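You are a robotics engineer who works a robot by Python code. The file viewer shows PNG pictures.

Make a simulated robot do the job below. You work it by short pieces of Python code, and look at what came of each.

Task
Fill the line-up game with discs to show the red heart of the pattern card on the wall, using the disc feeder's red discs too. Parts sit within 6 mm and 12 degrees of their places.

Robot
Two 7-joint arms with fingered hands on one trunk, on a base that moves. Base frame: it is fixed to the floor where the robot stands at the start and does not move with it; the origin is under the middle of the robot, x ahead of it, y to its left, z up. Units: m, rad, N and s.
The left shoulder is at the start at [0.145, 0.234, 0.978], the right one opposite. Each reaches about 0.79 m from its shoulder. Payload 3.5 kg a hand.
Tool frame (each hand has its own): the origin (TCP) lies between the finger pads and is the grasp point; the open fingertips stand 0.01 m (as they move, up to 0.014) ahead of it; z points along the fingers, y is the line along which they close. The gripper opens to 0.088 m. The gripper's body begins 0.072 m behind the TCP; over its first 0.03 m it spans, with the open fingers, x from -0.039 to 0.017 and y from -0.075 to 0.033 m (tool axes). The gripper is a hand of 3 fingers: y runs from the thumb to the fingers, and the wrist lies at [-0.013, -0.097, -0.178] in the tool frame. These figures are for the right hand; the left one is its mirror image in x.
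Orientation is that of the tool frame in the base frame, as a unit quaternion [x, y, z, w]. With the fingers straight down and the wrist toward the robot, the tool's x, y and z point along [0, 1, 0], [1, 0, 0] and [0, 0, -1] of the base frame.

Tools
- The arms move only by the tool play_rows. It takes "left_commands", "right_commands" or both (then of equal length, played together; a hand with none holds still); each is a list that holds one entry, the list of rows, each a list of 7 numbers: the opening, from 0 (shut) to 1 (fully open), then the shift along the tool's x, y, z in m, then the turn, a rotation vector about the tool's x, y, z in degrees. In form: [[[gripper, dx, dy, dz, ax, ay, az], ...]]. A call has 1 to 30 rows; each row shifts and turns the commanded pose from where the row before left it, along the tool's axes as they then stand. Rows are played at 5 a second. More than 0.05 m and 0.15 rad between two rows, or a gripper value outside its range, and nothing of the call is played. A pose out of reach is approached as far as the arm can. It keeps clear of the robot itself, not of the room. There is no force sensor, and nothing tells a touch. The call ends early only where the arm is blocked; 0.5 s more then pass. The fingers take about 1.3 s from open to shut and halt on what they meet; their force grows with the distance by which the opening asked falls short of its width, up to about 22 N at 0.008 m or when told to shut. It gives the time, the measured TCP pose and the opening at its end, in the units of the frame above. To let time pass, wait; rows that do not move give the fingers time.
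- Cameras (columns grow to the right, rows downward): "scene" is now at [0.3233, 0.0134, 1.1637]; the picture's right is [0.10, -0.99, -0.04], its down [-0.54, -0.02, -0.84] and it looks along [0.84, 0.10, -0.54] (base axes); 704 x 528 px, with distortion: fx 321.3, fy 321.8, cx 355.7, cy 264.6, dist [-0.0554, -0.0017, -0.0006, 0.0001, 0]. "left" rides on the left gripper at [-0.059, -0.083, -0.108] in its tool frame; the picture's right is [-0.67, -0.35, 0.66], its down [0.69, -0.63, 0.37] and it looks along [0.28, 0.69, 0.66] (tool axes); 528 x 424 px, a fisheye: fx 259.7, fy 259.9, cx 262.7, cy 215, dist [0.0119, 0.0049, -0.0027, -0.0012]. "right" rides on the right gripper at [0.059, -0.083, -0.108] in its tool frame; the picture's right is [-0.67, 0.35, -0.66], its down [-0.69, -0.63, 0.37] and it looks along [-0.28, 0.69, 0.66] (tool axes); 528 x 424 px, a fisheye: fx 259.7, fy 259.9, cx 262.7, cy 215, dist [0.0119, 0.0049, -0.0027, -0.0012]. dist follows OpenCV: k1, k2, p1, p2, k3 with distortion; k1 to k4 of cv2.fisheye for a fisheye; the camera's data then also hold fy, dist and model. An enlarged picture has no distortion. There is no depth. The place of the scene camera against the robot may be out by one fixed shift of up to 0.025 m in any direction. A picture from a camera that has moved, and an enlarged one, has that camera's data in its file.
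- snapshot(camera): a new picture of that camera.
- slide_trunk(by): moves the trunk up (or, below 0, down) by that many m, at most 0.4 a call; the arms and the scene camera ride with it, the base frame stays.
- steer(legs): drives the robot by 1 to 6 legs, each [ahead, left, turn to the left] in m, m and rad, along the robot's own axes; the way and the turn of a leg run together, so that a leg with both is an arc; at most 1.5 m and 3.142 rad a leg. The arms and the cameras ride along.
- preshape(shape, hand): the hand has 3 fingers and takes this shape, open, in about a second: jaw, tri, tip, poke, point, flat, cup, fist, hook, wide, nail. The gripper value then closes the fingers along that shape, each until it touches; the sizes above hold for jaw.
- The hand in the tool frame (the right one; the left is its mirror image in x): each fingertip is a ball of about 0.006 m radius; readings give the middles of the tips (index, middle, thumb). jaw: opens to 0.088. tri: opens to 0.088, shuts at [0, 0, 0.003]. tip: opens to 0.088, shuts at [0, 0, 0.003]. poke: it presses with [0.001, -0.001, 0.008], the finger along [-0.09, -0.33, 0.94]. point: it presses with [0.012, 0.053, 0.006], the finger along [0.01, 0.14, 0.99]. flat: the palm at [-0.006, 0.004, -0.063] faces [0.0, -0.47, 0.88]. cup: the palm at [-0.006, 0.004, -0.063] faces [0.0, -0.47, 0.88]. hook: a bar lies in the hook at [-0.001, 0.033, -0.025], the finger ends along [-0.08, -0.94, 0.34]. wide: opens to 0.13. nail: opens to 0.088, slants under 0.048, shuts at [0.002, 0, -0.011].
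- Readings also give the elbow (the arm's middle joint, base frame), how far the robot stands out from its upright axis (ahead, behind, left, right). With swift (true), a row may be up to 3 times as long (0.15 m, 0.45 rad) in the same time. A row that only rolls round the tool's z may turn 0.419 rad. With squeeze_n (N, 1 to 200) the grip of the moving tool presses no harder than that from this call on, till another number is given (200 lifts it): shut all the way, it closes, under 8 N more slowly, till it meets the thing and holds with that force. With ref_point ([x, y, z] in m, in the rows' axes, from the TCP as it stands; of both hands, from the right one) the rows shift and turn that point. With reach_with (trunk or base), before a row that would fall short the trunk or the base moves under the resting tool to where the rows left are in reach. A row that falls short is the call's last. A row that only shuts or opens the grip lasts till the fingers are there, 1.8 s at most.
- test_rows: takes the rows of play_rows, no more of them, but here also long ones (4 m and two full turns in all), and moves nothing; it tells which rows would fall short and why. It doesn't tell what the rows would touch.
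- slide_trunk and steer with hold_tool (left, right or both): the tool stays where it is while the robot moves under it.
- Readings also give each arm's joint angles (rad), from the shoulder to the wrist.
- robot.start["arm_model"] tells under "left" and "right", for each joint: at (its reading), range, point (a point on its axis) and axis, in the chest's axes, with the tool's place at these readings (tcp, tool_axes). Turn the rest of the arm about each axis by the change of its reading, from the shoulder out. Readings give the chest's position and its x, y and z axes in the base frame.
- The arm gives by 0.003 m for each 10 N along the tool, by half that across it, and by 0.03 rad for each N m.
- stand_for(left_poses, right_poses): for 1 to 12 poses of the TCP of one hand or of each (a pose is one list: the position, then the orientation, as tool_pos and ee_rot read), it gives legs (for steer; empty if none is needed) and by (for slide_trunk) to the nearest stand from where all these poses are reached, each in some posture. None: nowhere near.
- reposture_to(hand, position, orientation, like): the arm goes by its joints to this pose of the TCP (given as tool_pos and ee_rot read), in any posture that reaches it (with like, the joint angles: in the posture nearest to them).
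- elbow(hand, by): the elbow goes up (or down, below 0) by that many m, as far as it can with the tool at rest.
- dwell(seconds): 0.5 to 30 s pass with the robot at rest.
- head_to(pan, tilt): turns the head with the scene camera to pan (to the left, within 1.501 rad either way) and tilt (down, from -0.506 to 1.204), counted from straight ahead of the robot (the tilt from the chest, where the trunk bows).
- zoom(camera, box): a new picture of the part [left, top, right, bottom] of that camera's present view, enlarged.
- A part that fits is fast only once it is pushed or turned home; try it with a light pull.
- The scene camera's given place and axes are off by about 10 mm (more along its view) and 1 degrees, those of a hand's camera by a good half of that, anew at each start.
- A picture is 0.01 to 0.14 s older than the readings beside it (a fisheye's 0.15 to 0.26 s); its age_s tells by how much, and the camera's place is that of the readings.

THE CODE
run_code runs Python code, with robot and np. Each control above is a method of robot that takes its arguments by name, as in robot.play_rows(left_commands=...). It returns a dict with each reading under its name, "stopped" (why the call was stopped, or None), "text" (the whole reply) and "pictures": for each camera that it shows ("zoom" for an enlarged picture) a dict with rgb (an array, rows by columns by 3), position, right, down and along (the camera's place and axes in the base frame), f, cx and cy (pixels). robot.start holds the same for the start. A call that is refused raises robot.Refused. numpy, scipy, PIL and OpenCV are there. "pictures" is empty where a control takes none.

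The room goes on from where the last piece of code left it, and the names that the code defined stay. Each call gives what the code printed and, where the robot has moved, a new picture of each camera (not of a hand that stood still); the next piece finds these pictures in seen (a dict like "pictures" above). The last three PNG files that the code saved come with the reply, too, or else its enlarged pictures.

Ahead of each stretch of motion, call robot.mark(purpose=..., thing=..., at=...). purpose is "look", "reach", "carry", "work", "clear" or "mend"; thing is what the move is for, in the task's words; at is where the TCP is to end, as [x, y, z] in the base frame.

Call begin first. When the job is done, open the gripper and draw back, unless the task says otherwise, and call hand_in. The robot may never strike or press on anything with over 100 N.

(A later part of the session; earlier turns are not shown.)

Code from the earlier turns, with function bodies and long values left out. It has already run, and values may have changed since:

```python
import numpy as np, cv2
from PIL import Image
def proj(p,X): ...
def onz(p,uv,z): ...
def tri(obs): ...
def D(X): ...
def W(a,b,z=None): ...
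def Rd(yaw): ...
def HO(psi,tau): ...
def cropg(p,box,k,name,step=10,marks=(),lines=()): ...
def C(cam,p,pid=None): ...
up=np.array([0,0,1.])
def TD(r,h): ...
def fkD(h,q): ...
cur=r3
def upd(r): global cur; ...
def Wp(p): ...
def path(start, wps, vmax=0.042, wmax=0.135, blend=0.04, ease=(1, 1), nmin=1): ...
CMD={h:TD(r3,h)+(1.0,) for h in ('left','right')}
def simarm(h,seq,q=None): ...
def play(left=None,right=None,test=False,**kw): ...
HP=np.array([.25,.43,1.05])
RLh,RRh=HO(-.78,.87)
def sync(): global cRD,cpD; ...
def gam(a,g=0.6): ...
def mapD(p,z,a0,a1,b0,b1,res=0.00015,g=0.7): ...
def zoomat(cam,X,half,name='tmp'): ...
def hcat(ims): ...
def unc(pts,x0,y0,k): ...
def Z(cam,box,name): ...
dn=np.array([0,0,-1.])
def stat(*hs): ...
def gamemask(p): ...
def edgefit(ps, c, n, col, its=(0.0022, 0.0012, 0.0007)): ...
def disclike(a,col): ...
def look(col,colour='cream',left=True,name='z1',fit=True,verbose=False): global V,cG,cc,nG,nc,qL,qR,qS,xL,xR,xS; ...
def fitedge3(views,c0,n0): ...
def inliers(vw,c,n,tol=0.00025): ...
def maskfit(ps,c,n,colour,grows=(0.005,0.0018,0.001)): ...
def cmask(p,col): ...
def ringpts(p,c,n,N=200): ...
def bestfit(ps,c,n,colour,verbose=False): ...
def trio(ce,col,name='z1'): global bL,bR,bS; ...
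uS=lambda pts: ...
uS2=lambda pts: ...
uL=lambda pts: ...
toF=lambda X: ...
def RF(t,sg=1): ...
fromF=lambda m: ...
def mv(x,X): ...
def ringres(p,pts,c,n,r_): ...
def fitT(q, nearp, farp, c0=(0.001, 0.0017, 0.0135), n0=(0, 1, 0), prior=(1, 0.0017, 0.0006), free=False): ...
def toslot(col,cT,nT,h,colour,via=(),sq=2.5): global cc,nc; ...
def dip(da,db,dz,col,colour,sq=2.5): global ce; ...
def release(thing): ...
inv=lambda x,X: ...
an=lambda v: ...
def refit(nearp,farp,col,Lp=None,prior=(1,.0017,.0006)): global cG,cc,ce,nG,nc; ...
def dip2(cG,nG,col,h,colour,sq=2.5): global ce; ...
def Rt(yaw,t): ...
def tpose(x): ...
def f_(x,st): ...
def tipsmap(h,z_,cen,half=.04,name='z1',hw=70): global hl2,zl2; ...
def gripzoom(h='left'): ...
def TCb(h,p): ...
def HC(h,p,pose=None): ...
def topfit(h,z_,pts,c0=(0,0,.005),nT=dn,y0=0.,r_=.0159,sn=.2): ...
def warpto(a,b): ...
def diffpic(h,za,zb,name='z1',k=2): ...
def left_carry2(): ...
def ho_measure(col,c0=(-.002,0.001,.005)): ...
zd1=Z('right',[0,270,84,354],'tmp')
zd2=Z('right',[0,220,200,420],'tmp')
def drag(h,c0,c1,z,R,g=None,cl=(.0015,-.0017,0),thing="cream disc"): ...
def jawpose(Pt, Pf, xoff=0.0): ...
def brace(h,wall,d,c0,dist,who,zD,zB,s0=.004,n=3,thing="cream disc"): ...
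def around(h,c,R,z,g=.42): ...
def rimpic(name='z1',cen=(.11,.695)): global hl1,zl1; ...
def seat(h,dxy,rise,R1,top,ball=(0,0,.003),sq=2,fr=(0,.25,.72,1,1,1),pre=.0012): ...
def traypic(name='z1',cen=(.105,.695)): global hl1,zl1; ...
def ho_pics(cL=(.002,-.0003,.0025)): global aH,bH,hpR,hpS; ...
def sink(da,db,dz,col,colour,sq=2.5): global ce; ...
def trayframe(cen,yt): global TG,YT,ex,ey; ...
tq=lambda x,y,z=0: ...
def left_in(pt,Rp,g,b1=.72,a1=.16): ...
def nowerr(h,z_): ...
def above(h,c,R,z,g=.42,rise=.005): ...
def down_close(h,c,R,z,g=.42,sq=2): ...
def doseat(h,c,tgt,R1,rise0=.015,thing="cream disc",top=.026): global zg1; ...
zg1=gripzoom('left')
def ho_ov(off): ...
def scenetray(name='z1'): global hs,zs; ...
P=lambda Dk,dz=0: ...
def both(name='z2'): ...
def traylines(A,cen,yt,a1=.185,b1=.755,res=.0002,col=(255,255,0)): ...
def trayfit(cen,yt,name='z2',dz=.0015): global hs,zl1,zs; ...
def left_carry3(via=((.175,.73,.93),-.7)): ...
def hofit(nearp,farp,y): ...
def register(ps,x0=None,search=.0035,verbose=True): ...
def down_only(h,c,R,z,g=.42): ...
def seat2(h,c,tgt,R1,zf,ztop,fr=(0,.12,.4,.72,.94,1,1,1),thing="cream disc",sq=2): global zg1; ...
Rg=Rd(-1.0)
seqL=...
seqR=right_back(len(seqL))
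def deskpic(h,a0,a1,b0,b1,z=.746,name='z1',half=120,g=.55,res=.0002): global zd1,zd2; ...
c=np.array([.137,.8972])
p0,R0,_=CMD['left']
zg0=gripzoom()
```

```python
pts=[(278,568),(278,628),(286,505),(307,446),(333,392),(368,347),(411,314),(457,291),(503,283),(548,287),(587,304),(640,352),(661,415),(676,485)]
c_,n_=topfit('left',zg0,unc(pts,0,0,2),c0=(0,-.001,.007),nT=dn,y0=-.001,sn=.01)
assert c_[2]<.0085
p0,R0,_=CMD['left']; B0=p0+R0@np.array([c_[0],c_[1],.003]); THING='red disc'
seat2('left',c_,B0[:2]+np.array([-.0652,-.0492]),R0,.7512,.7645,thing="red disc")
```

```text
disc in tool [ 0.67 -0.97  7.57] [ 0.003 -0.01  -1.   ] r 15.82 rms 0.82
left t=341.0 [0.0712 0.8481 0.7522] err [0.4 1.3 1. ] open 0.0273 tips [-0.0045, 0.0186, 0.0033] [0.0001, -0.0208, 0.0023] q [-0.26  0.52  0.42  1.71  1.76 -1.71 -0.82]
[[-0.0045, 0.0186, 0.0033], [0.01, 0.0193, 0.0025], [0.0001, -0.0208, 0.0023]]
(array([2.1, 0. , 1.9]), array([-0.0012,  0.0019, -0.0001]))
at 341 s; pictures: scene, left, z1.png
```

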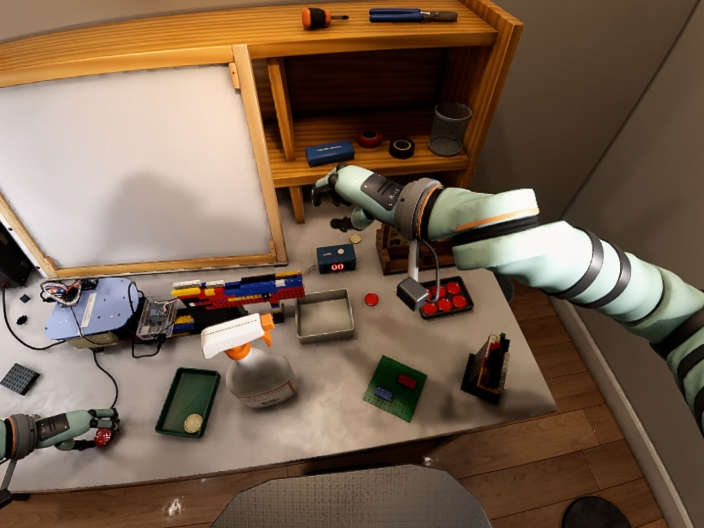

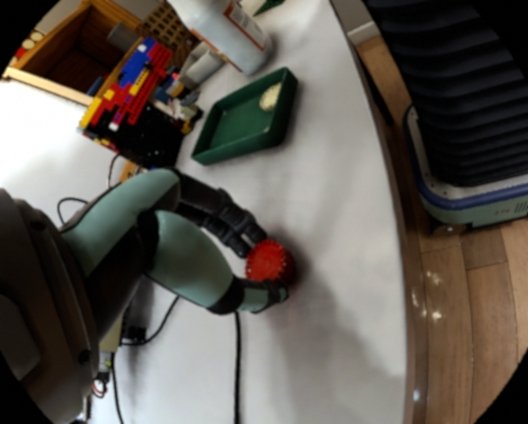

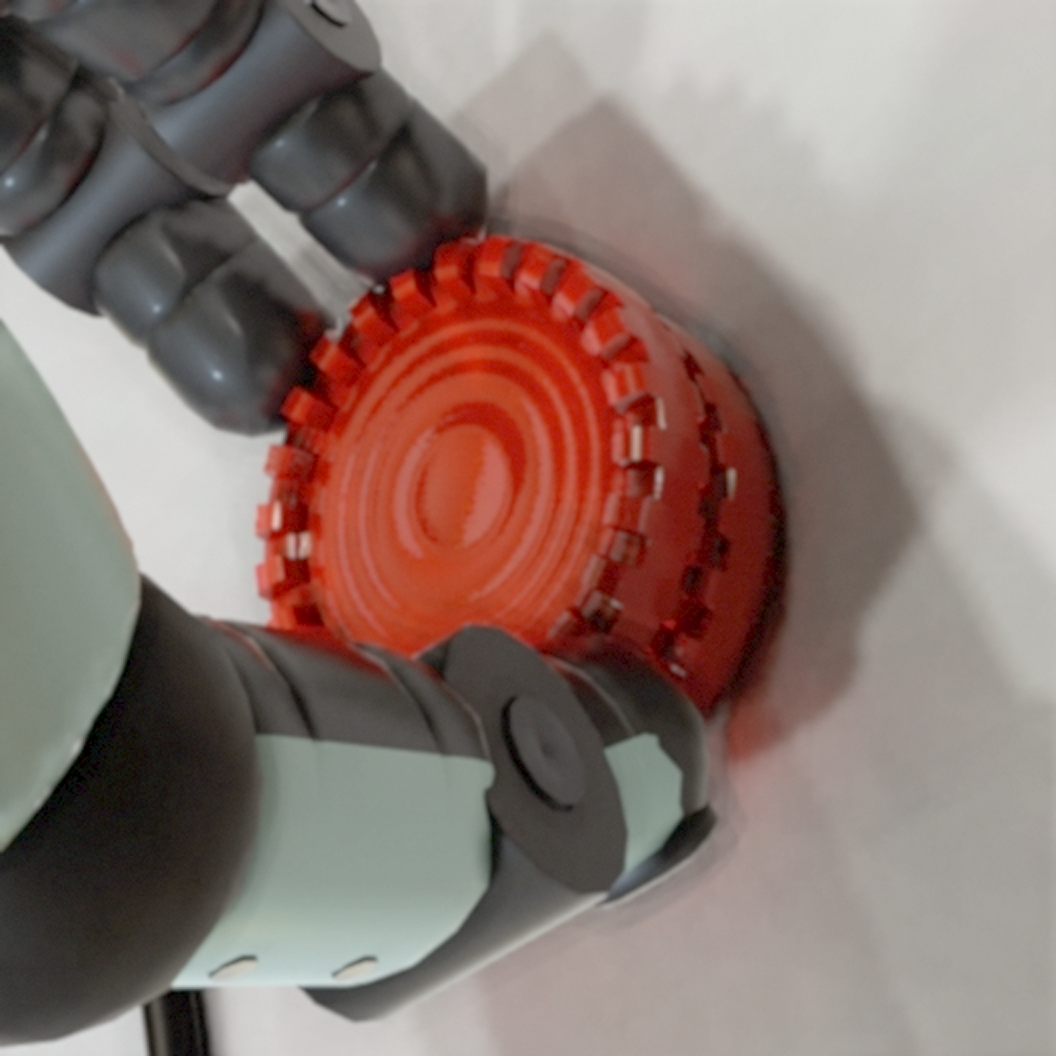

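```python
pts=[(257,520),(257,582),(267,460),(286,402),(314,350),(352,308),(393,277),(438,250),(485,239),(529,246),(568,262),(620,310),(640,375),(654,440)]
c_,n_=topfit('left',zg1,unc(pts,0,0,2),c0=(0,-.001,.004),nT=dn,y0=-.001,sn=.05)
diffpic('left',zg0,zg1,'z2',1.5)
```

```text
disc in tool [ 0.6  -0.97  5.55] [ 0.002 -0.007 -1.   ] r 15.82 rms 0.88
at 341 s; pictures: z2.png
```

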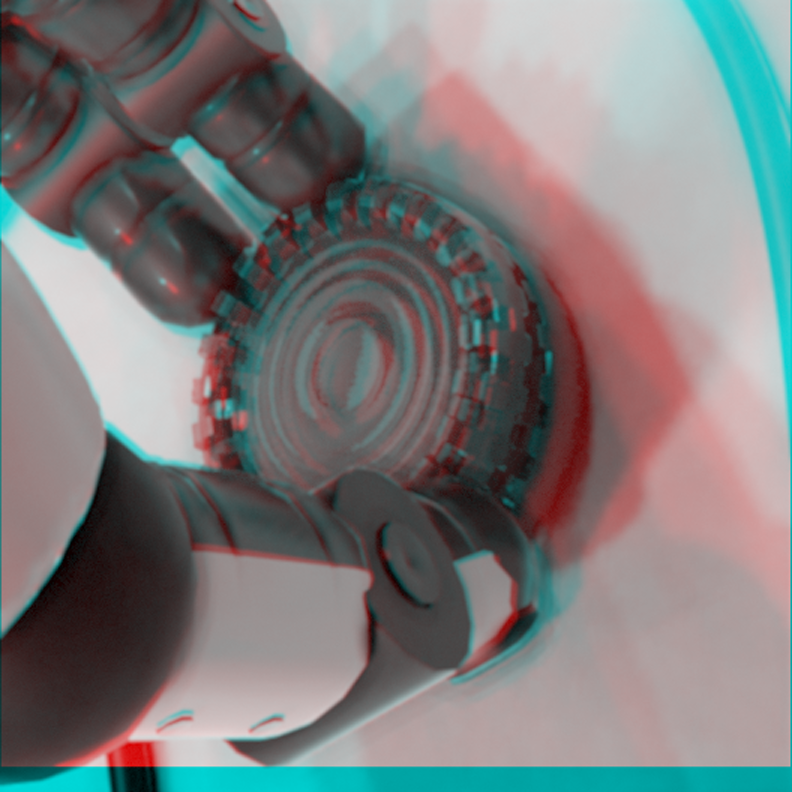

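```python
p,R,_=CMD['left']
play(left=[(p-up*.001,R,0)]*2,squeeze_n=2); zg1=gripzoom()
robot.mark(purpose="carry", thing="red disc to the right hand", at=Wp(HP))
sync(); s0=[(p+up*.003,R,0),(p+up*.011,R,0)]
seq=s0+path(s0[-1],[(p+up*.04,R,0),((.15,.78,.93),Rd(-.85),0),((.25,.68,1.06),HO(-.5,.3)[0],0),(HP,RLh,0)],vmax=.034,wmax=.12,ease=(.6,1)); simarm('left',seq)
play(left=seq[:5],squeeze_n=3.5); zg2=gripzoom(); diffpic('left',zg1,zg2,'z2',1.5)
Image.fromarray(cropg(dict(rgb=gam(zg2['rgb'],.55)),(0,0,528,528),2,None)).save('z1.png')
```

```text
left t=341.6 [0.0716 0.8487 0.7515] err [0.8 1.9 1.3] open 0.0273 tips [-0.0045, 0.0186, 0.0033] [-0.0002, -0.0199, 0.0011] q [-0.26  0.52  0.42  1.71  1.76 -1.71 -0.83]
left 23 rows; bottle 0.097 margin 0.40 err 0.0002 |q6| 1.56 dq 0.15 [ 0.86  0.52 -0.39  1.64  2.01 -1.56  0.84] elbow [0.08 0.76 1.03]
left t=343.1 [0.0944 0.824  0.8353] err [-0.9 -2.2  1.2] open 0.0273 tips [-0.0045, 0.0186, 0.0033] [-0.0002, -0.0199, 0.0011] q [-0.26  0.65  0.41  1.96  1.84 -1.75 -0.47]
at 343 s; pictures: scene, left, z2.png, z1.png
```

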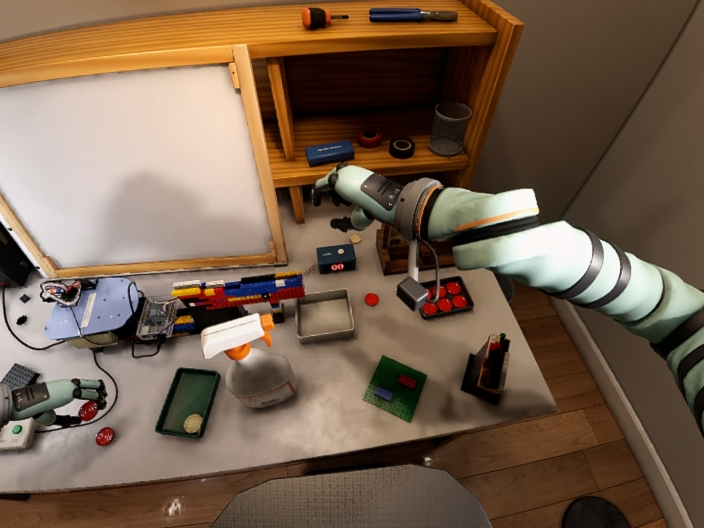

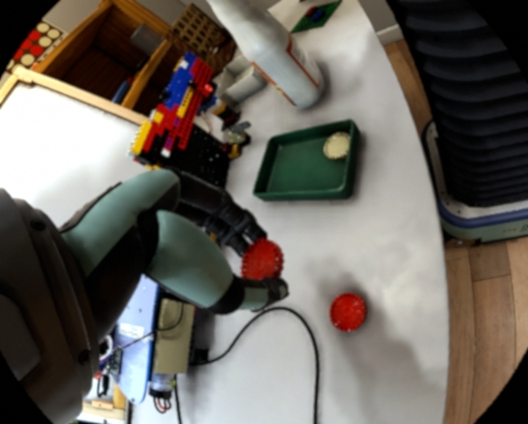

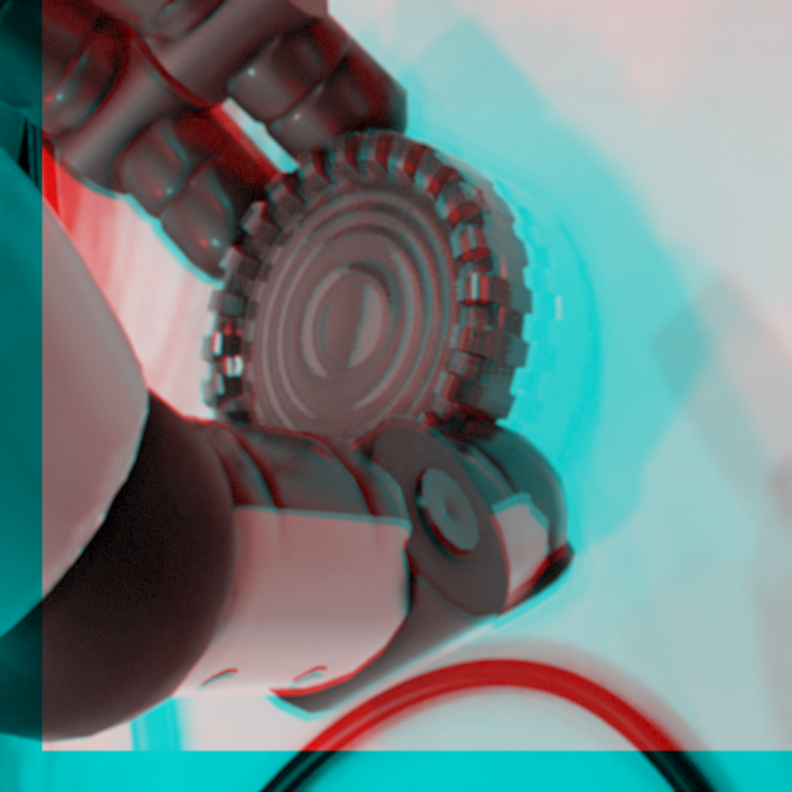

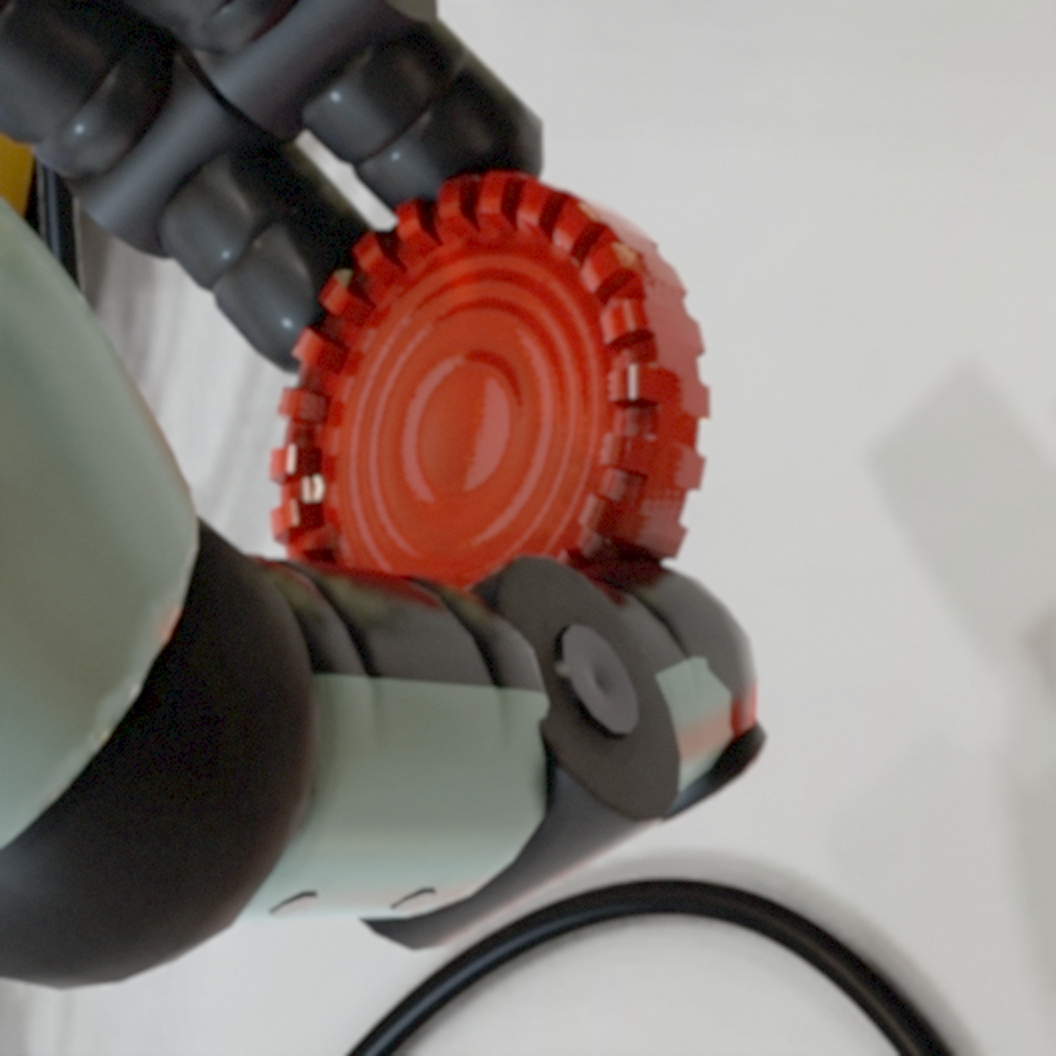

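```python
pts=[(272,463),(273,523),(281,402),(300,343),(328,290),(362,248),(402,212),(447,186),(493,174),(536,181),(575,198),(618,250),(636,315),(646,383)]
c_,n_=topfit('left',zg2,unc(pts,0,0,2),c0=(0,-.001,.003),nT=dn,y0=-.0007,sn=.1)
seq=path(CMD['left'],[((.15,.78,.93),Rd(-.85),0),((.25,.68,1.06),HO(-.5,.3)[0],0),(HP,RLh,0)],vmax=.034,wmax=.12); simarm('left',seq)
play(left=seq,squeeze_n=3.5)
zg3=gripzoom('left'); diffpic('left',zg2,zg3,'z2',1.2)
ho_pics(c_)
```

```text
disc in tool [ 1.12 -0.65  1.82] [ 0.044  0.023 -0.999] r 15.75 rms 0.70
left 19 rows; bottle 0.096 margin 0.40 err 0.0002 |q6| 1.56 dq 0.15 [ 0.85  0.52 -0.38  1.64  2.01 -1.56  0.85] elbow [0.08 0.76 1.03]
left t=347.9 [0.2533 0.4322 1.0497] err [ 3.3  2.2 -0.3] open 0.0002 tips [-0.0048, 0.0027, 0.0026] [0.001, -0.0054, 0.0024] q [ 0.87  0.53 -0.38  1.62  2.03 -1.57  0.83]
nominal in right frame [ 0.7  6.2 49.1] [ 0.  1. -0.]
at 348 s; pictures: scene, left, z2.png, z1.png
```

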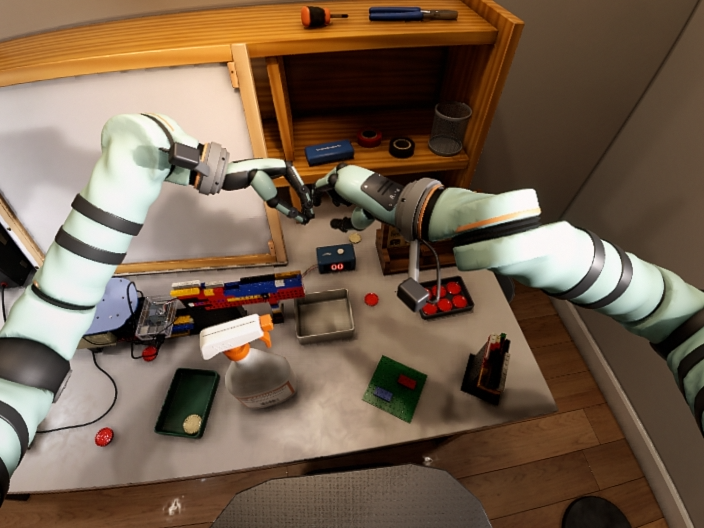

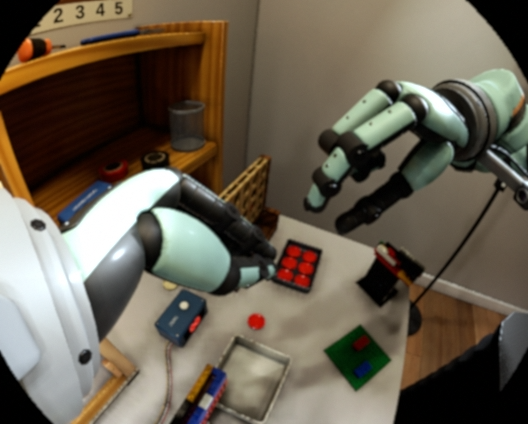

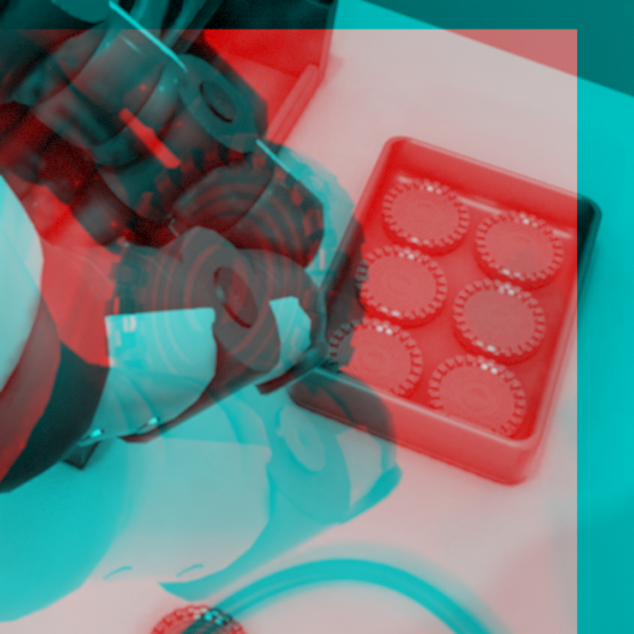

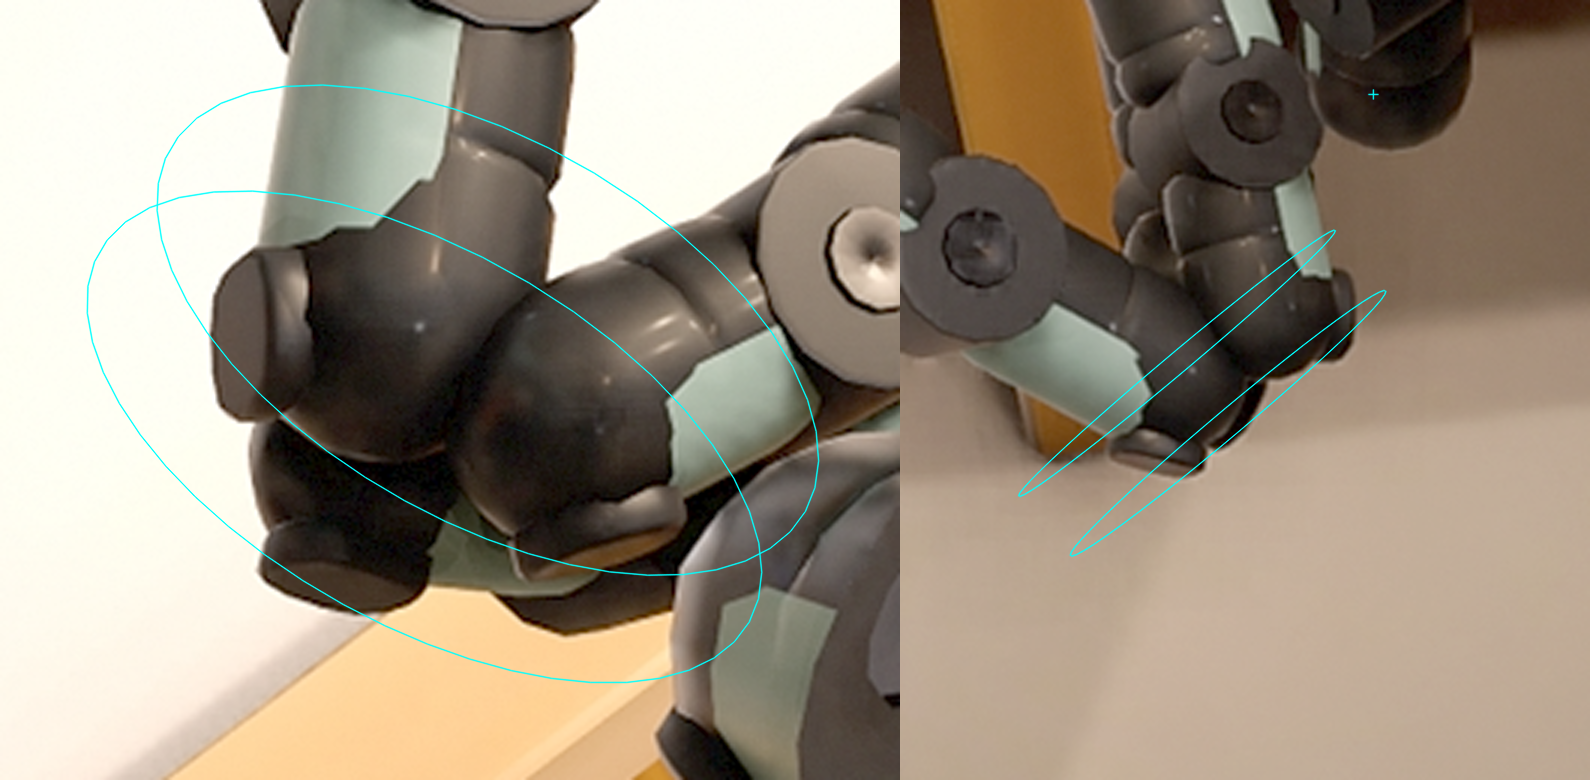

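```python
zs=Z('scene',[105,315,200,386],'tmp'); hs=C('scene',zs)
Image.fromarray(cv2.resize(gam(zs['rgb'],.6),None,fx=2,fy=2,interpolation=cv2.INTER_CUBIC)).save('z1.png')
Image.fromarray(mapD(hs,.746,.16,.30,.74,.88,res=.0002,g=.6)).save('z2.png')
zr=zoomat('right',W(.22,.80,.75),44); Image.fromarray(cv2.resize(gam(zr['rgb'],.6),None,fx=2,fy=2,interpolation=cv2.INTER_CUBIC)).save('z3.png')
```

```text
at 348 s; pictures: z1.png, z2.png, z3.png
```

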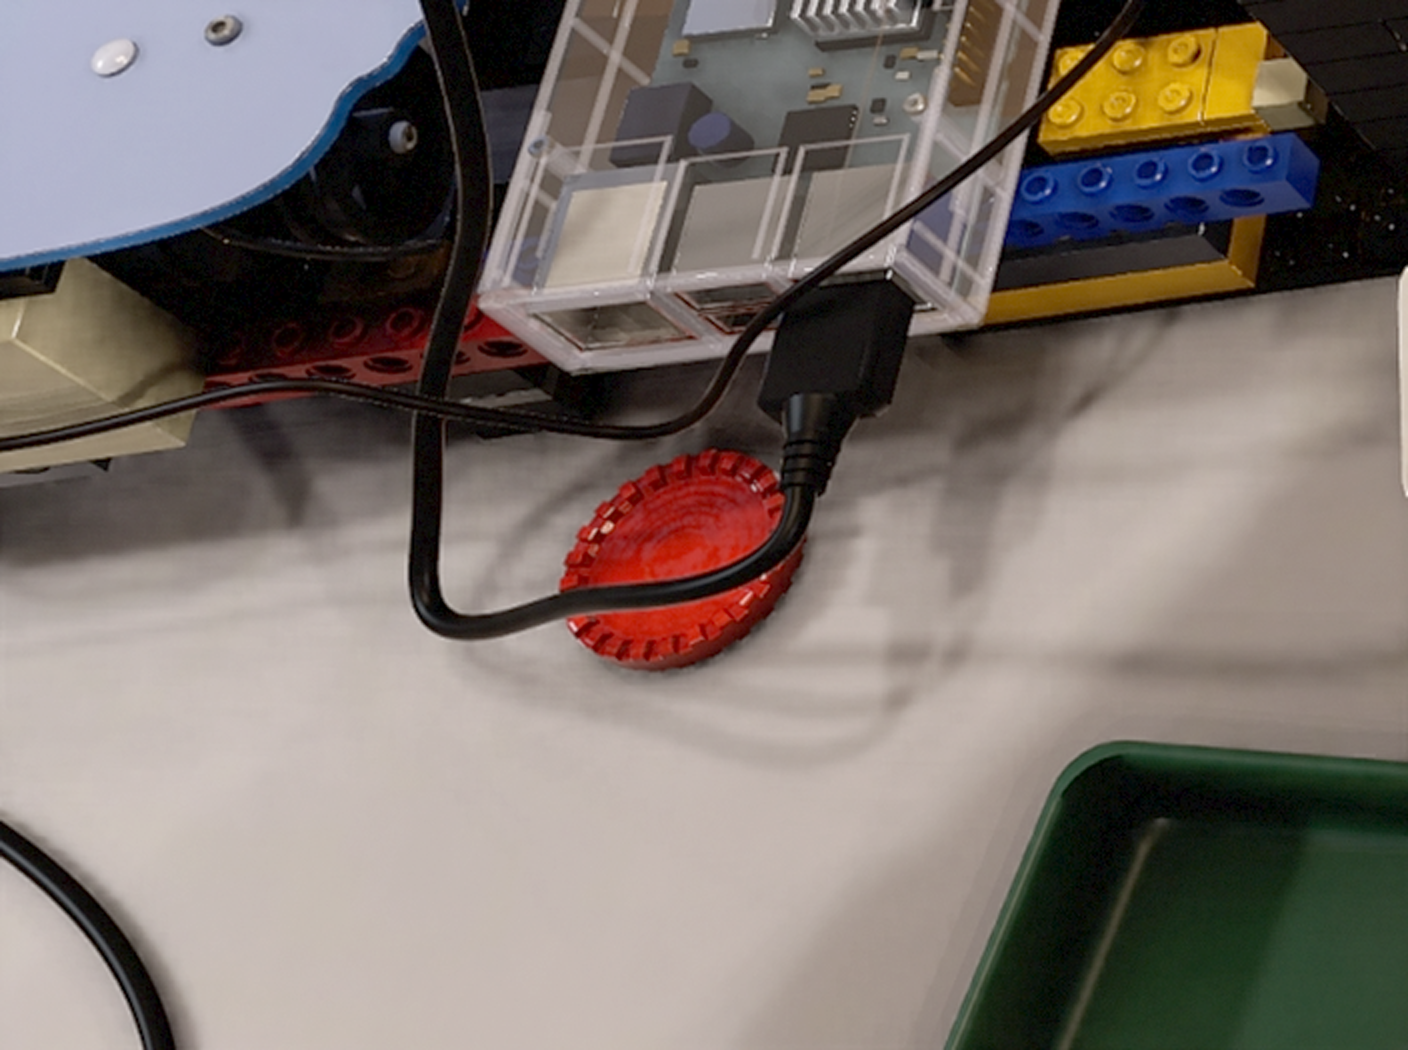

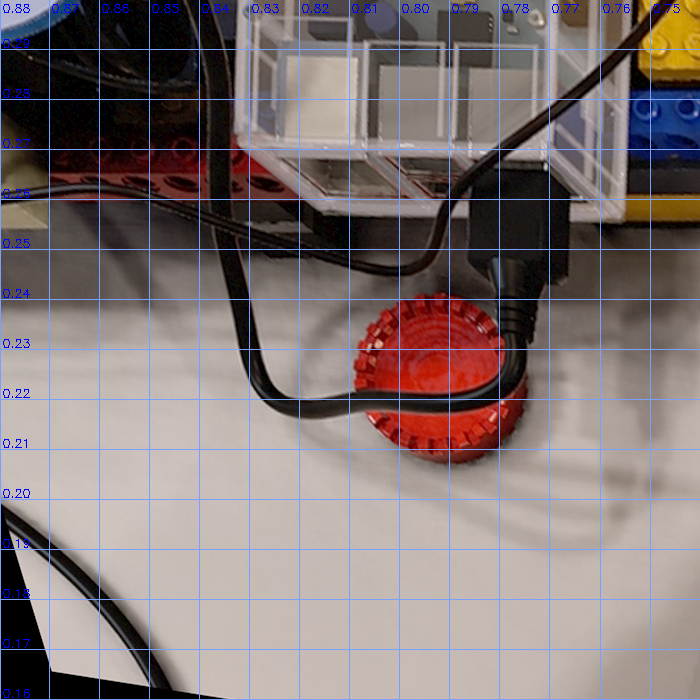

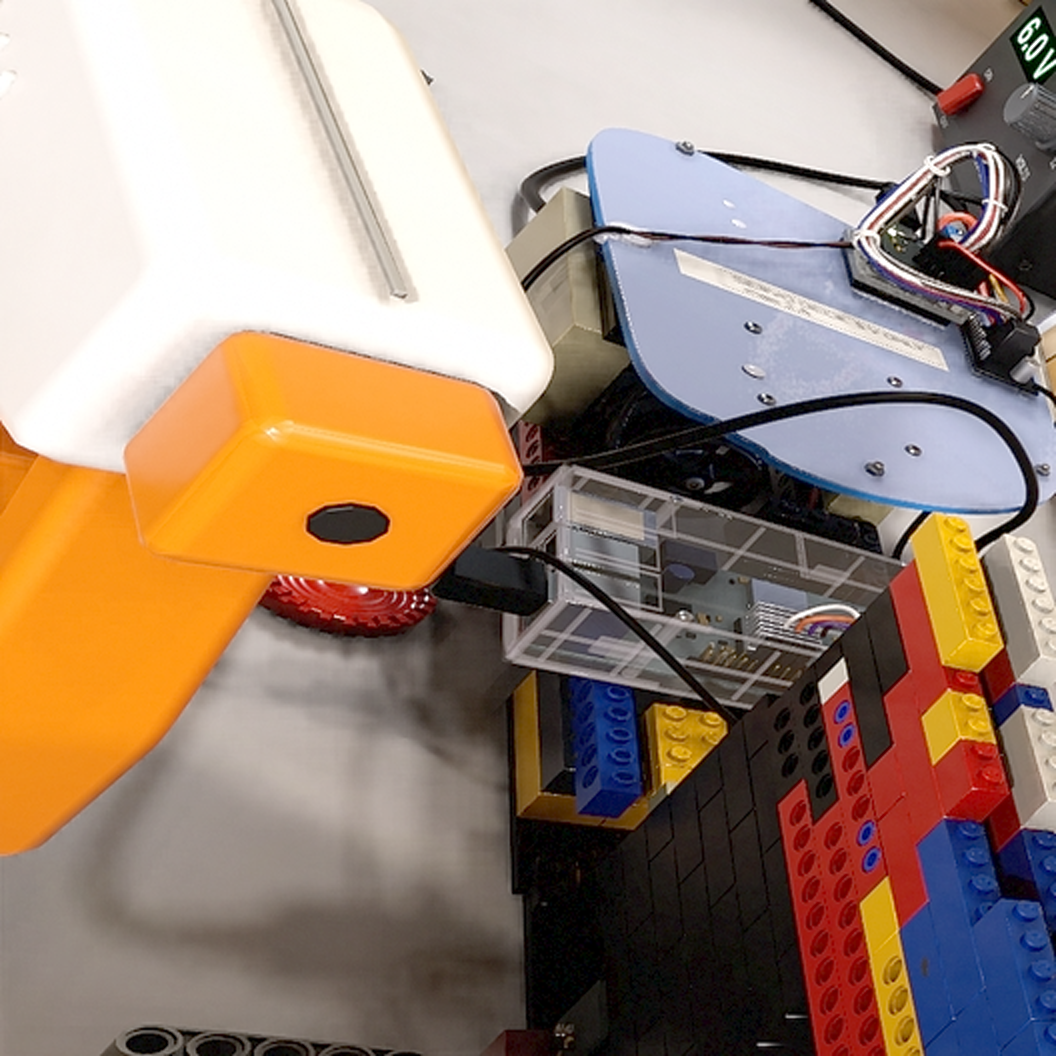

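```python
print(D(hs['position']))
qr=HC('right',zr,TD(cur,'right'))
u=lambda p:((p[0]+.5)/2-.5,(p[1]+.5)/2-.5)
for nme,ps,pr in (('case front top left',(482,300),(568,466)),('case front top right',(905,262),(560,605)),('case front bottom right',(985,325),(505,660)),('case front bottom left',(575,372),(508,520)),('plug front top right',(862,392),(462,548)),('blue beam right top front',(1292,172),(600,790))):
    try: print(nme,tri([hs,qr],[u(ps),u(pr)]))
    except Exception as e: print(nme,e)
```

```text
[-0.0683  0.4102  1.3687]
case front top left tri() takes 1 positional argument but 2 were given
case front top right tri() takes 1 positional argument but 2 were given
case front bottom right tri() takes 1 positional argument but 2 were given
case front bottom left tri() takes 1 positional argument but 2 were given
plug front top right tri() takes 1 positional argument but 2 were given
blue beam right top front tri() takes 1 positional argument but 2 were given
at 348 s; pictures: none, as the robot has not moved
```

```python
for nme,ps,pr in (('case front top left',(482,300),(568,466)),('case front top right',(905,262),(560,605)),('case front bottom right',(985,325),(505,660)),('case front bottom left',(575,372),(508,520)),('plug front top right',(862,392),(462,548)),('blue beam right top front',(1292,172),(600,790))):
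    X,e=tri([(hs,u(ps)),(qr,u(pr))]); print(nme,np.round(D(X),4),e)
for z_ in (.76,.77,.78,.79,.80):
    print(z_,[tuple(np.round(D(onz(hs,u(p),z_))[:2],3)) for p in ((815,400),(795,500),(740,575),(600,600),(460,628),(425,580),(432,400))])
```

```text
case front top left [0.2443 0.7984 0.7953] [0.0007, 0.0007]
case front top right [0.2426 0.7421 0.7919] [0.0009, 0.0009]
case front bottom right [0.241  0.7396 0.7727] [0.0007, 0.0007]
case front bottom left [0.2422 0.7968 0.7736] [0.0008, 0.0008]
plug front top right [0.2169 0.7359 0.807 ] [0.0004, 0.0004]
blue beam right top front [0.2593 0.6993 0.771 ] [0.0015, 0.0015]
0.76 [(np.float64(0.24), np.float64(0.77)), (np.float64(0.224), np.float64(0.769)), (np.float64(0.214), np.float64(0.775)), (np.float64(0.213), np.float64(0.794)), (np.float64(0.212), np.float64(0.813)), (np.float64(0.22), np.float64(0.82)), (np.float64(0.249), np.float64(0.826))]
0.77 [(np.float64(0.235), np.float64(0.764)), (np.float64(0.22), np.float64(0.763)), (np.float64(0.209), np.float64(0.769)), (np.float64(0.209), np.float64(0.788)), (np.float64(0.207), np.float64(0.806)), (np.float64(0.216), np.float64(0.813)), (np.float64(0.244), np.float64(0.819))]
0.78 [(np.float64(0.23), np.float64(0.758)), (np.float64(0.215), np.float64(0.757)), (np.float64(0.205), np.float64(0.763)), (np.float64(0.204), np.float64(0.781)), (np.float64(0.203), np.float64(0.8)), (np.float64(0.211), np.float64(0.806)), (np.float64(0.238), np.float64(0.812))]
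0.79 [(np.float64(0.225), np.float64(0.752)), (np.float64(0.21), np.float64(0.752)), (np.float64(0.2), np.float64(0.757)), (np.float64(0.199), np.float64(0.775)), (np.float64(0.198), np.float64(0.793)), (np.float64(0.206), np.float64(0.799)), (np.float64(0.233), np.float64(0.805))]
0.8 [(np.float64(0.22), np.float64(0.746)), (np.float64(0.205), np.float64(0.746)), (np.float64(0.195), np.float64(0.751)), (np.float64(0.195), np.float64(0.769)), (np.float64(0.194), np.float64(0.786)), (np.float64(0.201), np.float64(0.793)), (np.float64(0.228), np.float64(0.799))]
at 348 s; pictures: none, as the robot has not moved
```

```python
Rp=Rt(-1.62,.78); tipT=np.array([-.012,.052,0.])
def tp(X,R=None): R=Rp if R is None else R; return np.array(X)-R@tipT
print(Rp, tp((.216,.80,.752)))
sync(); seq=path((CMD['left'][0],CMD['left'][1],1),[((.24,.64,1.06),HO(-.6,.3)[0],1),(tp((.15,.76,.93),Rt(-1.3,.4)),Rt(-1.3,.4),1),(tp((.15,.805,.80)),Rp,1),(tp((.175,.803,.768)),Rp,1)]); q=simarm('left',seq)
s2=path(seq[-1],[(tp((.216,.801,.762)),Rp,1),(tp((.216,.801,.752)),Rp,1),(tp((.147,.79,.752)),Rp,1)],vmax=.02); q=simarm('left',s2,q)
print(np.round(fkD('left',q)[2],3))
```

```text
[[ 0.7101 -0.0492  0.7024]
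 [-0.035  -0.9988 -0.0346]
 [ 0.7033 -0.     -0.7109]] [0.2271 0.8515 0.7604]
left 19 rows; bottle 0.107 margin 0.36 err 0.0001 |q6| 1.57 dq 0.29 [ 0.    0.36  0.64  1.5   1.87 -1.82 -1.89] elbow [-0.16  0.79  0.92]
left 8 rows; bottle 0.236 margin 0.69 err 0.0001 |q6| 1.79 dq 0.05 [-0.07  0.29  0.65  1.56  1.86 -1.81 -1.93] elbow [-0.19  0.78  0.91]
[[-0.171  0.604  1.195]
 [-0.169  0.672  1.195]
 [-0.181  0.698  1.11 ]
 [-0.186  0.777  0.912]
 [-0.114  0.836  0.888]
 [ 0.047  0.944  0.896]
 [ 0.076  0.909  0.865]]
at 348 s; pictures: none, as the robot has not moved
```

```python
robot.mark(purpose="mend", thing="fallen red disc, slid out from under the cable", at=Wp(tp((.216,.801,.752))))
upd(robot.preshape(shape='point',hand='left')); CMD['left']=(CMD['left'][0],CMD['left'][1],1.0); stat('left'); print(cur['left_fingertips'])
```

```text
left t=349.5 [0.2534 0.4323 1.0497] err [ 3.4  2.3 -0.3] open 0.0002 tips [-0.0122, 0.0555, -0.0011] [-0.0164, 0.0289, -0.0227] q [ 0.87  0.53 -0.38  1.62  2.03 -1.57  0.83]
[[-0.0122, 0.0555, -0.0011], [0.0084, -0.0067, -0.0459], [-0.0164, 0.0289, -0.0227]]
at 350 s; pictures: scene
```

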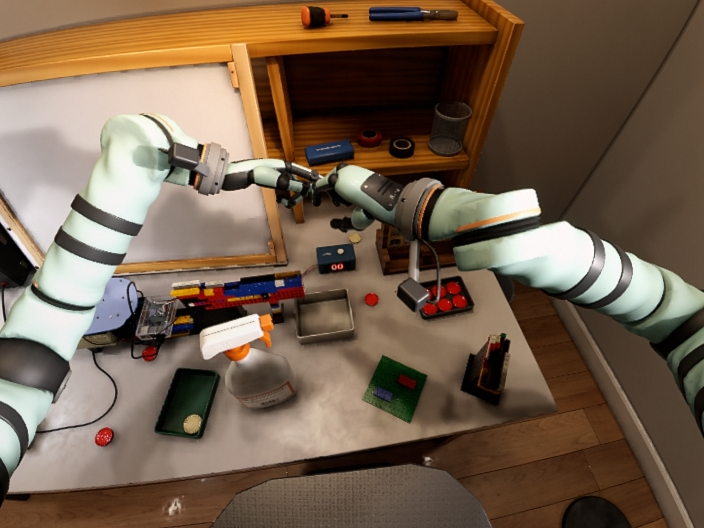

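```python
tipT=np.array([-.0122,.0545,-.001])
sync(); seq=path(CMD['left'],[((.24,.64,1.06),HO(-.6,.3)[0],1),(tp((.15,.76,.93),Rt(-1.3,.4)),Rt(-1.3,.4),1),(tp((.15,.805,.80)),Rp,1),(tp((.178,.803,.768)),Rp,1)]); q=simarm('left',seq)
play(left=seq); print(cur['left_fingertips'])
deskpic('left',.14,.28,.735,.86)
Image.fromarray(cv2.resize(gam(zoomat('left',W(.21,.795,.765),90)['rgb'],.55),None,fx=2,fy=2,interpolation=cv2.INTER_CUBIC)).save('z2.png')
```

```text
left 19 rows; bottle 0.107 margin 0.36 err 0.0001 |q6| 1.57 dq 0.29 [ 0.02  0.36  0.64  1.48  1.87 -1.82 -1.89] elbow [-0.16  0.79  0.92]
left t=354.3 [0.1916 0.8564 0.7764] err [ 1.5 -0.6  0.5] open 0.0002 tips [-0.012, 0.0528, -0.0001] [-0.0153, 0.0256, -0.0229] q [ 0.05  0.34  0.68  1.46  1.84 -1.87 -1.88]
[[-0.012, 0.0528, -0.0001], [0.008, -0.0048, -0.0482], [-0.0153, 0.0256, -0.0229]]
(array([ 3. , -0.4,  0.3]), array([-0.002,  0.001, -0.002]))
at 354 s; pictures: scene, left, z1.png, z2.png
```

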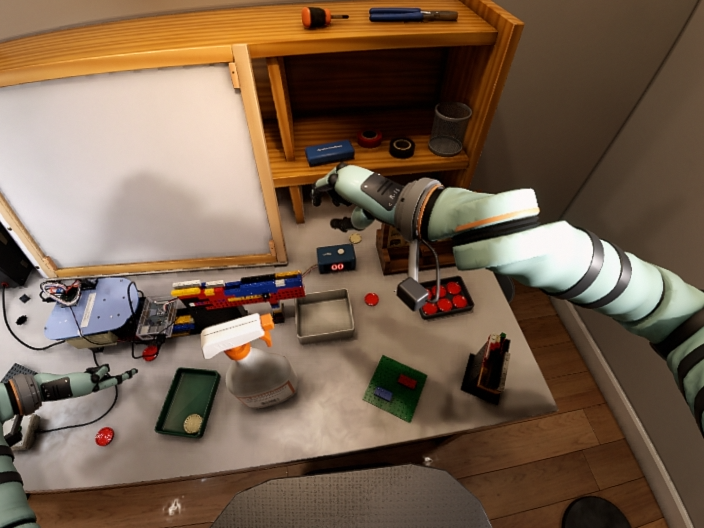

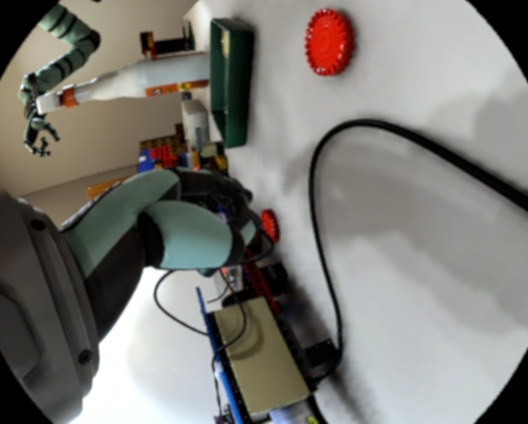

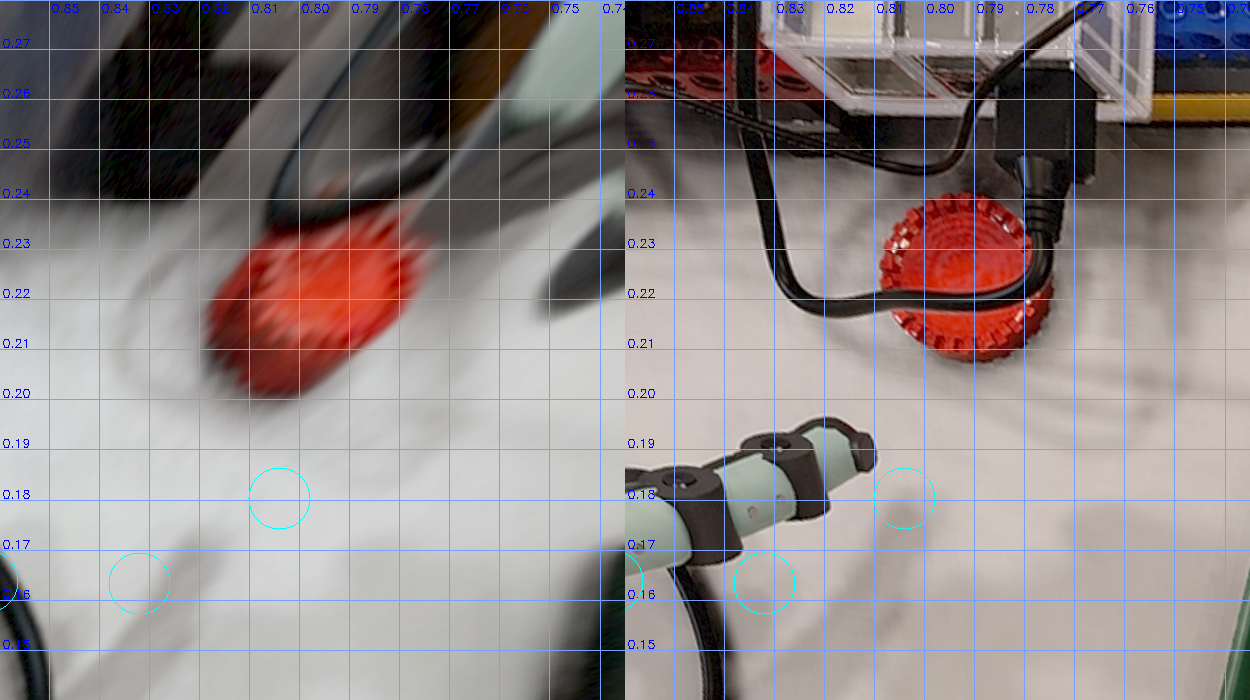

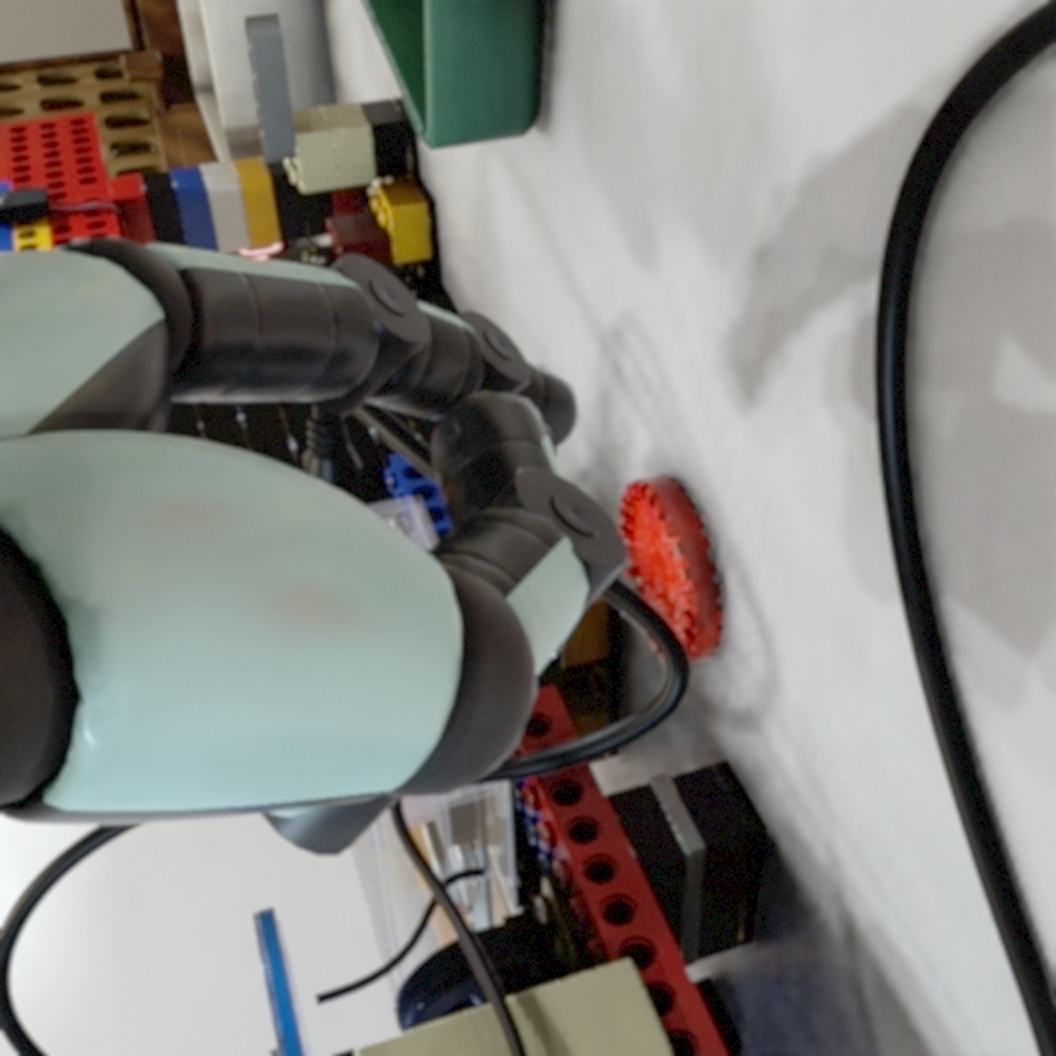

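```python
zl=zoomat('left',W(.21,.795,.765),90); ql=HC('left',zl,TD(cur,'left'))
zs=Z('scene',[105,315,200,386],'tmp'); hs=C('scene',zs)
Image.fromarray(hcat([cv2.resize(gam(zl['rgb'],.55),None,fx=1.5,fy=1.5,interpolation=cv2.INTER_CUBIC),cv2.resize(gam(zs['rgb'],.6),None,fx=1.2,fy=1.2,interpolation=cv2.INTER_CUBIC)])).save('z2.png')
A=cv2.resize(gam(zl['rgb'],.55),None,fx=2,fy=2,interpolation=cv2.INTER_CUBIC).copy()
cab=[(812,420),(800,490),(780,548),(730,582),(660,594),(590,600),(520,618),(462,628),(428,605),(424,540),(430,440),(440,350)]
for k,p in enumerate(cab):
    pts_=[(np.array(proj(ql,onz(hs,u(p),z_)))*2+.5).astype(int) for z_ in np.arange(.745,.806,.01)]
    for a_,b_ in zip(pts_[:-1],pts_[1:]): cv2.line(A,tuple(map(int,a_)),tuple(map(int,b_)),(0,255,255),1)
    for j,a_ in enumerate(pts_): cv2.circle(A,tuple(map(int,a_)),3,(255,255,0) if j%2 else (0,0,255),-1)
    cv2.putText(A,str(k),tuple(map(int,pts_[0]+5)),0,.6,(0,0,255),2)
Image.fromarray(A).save('z1.png')
```

```text
at 354 s; pictures: z2.png, z1.png
```

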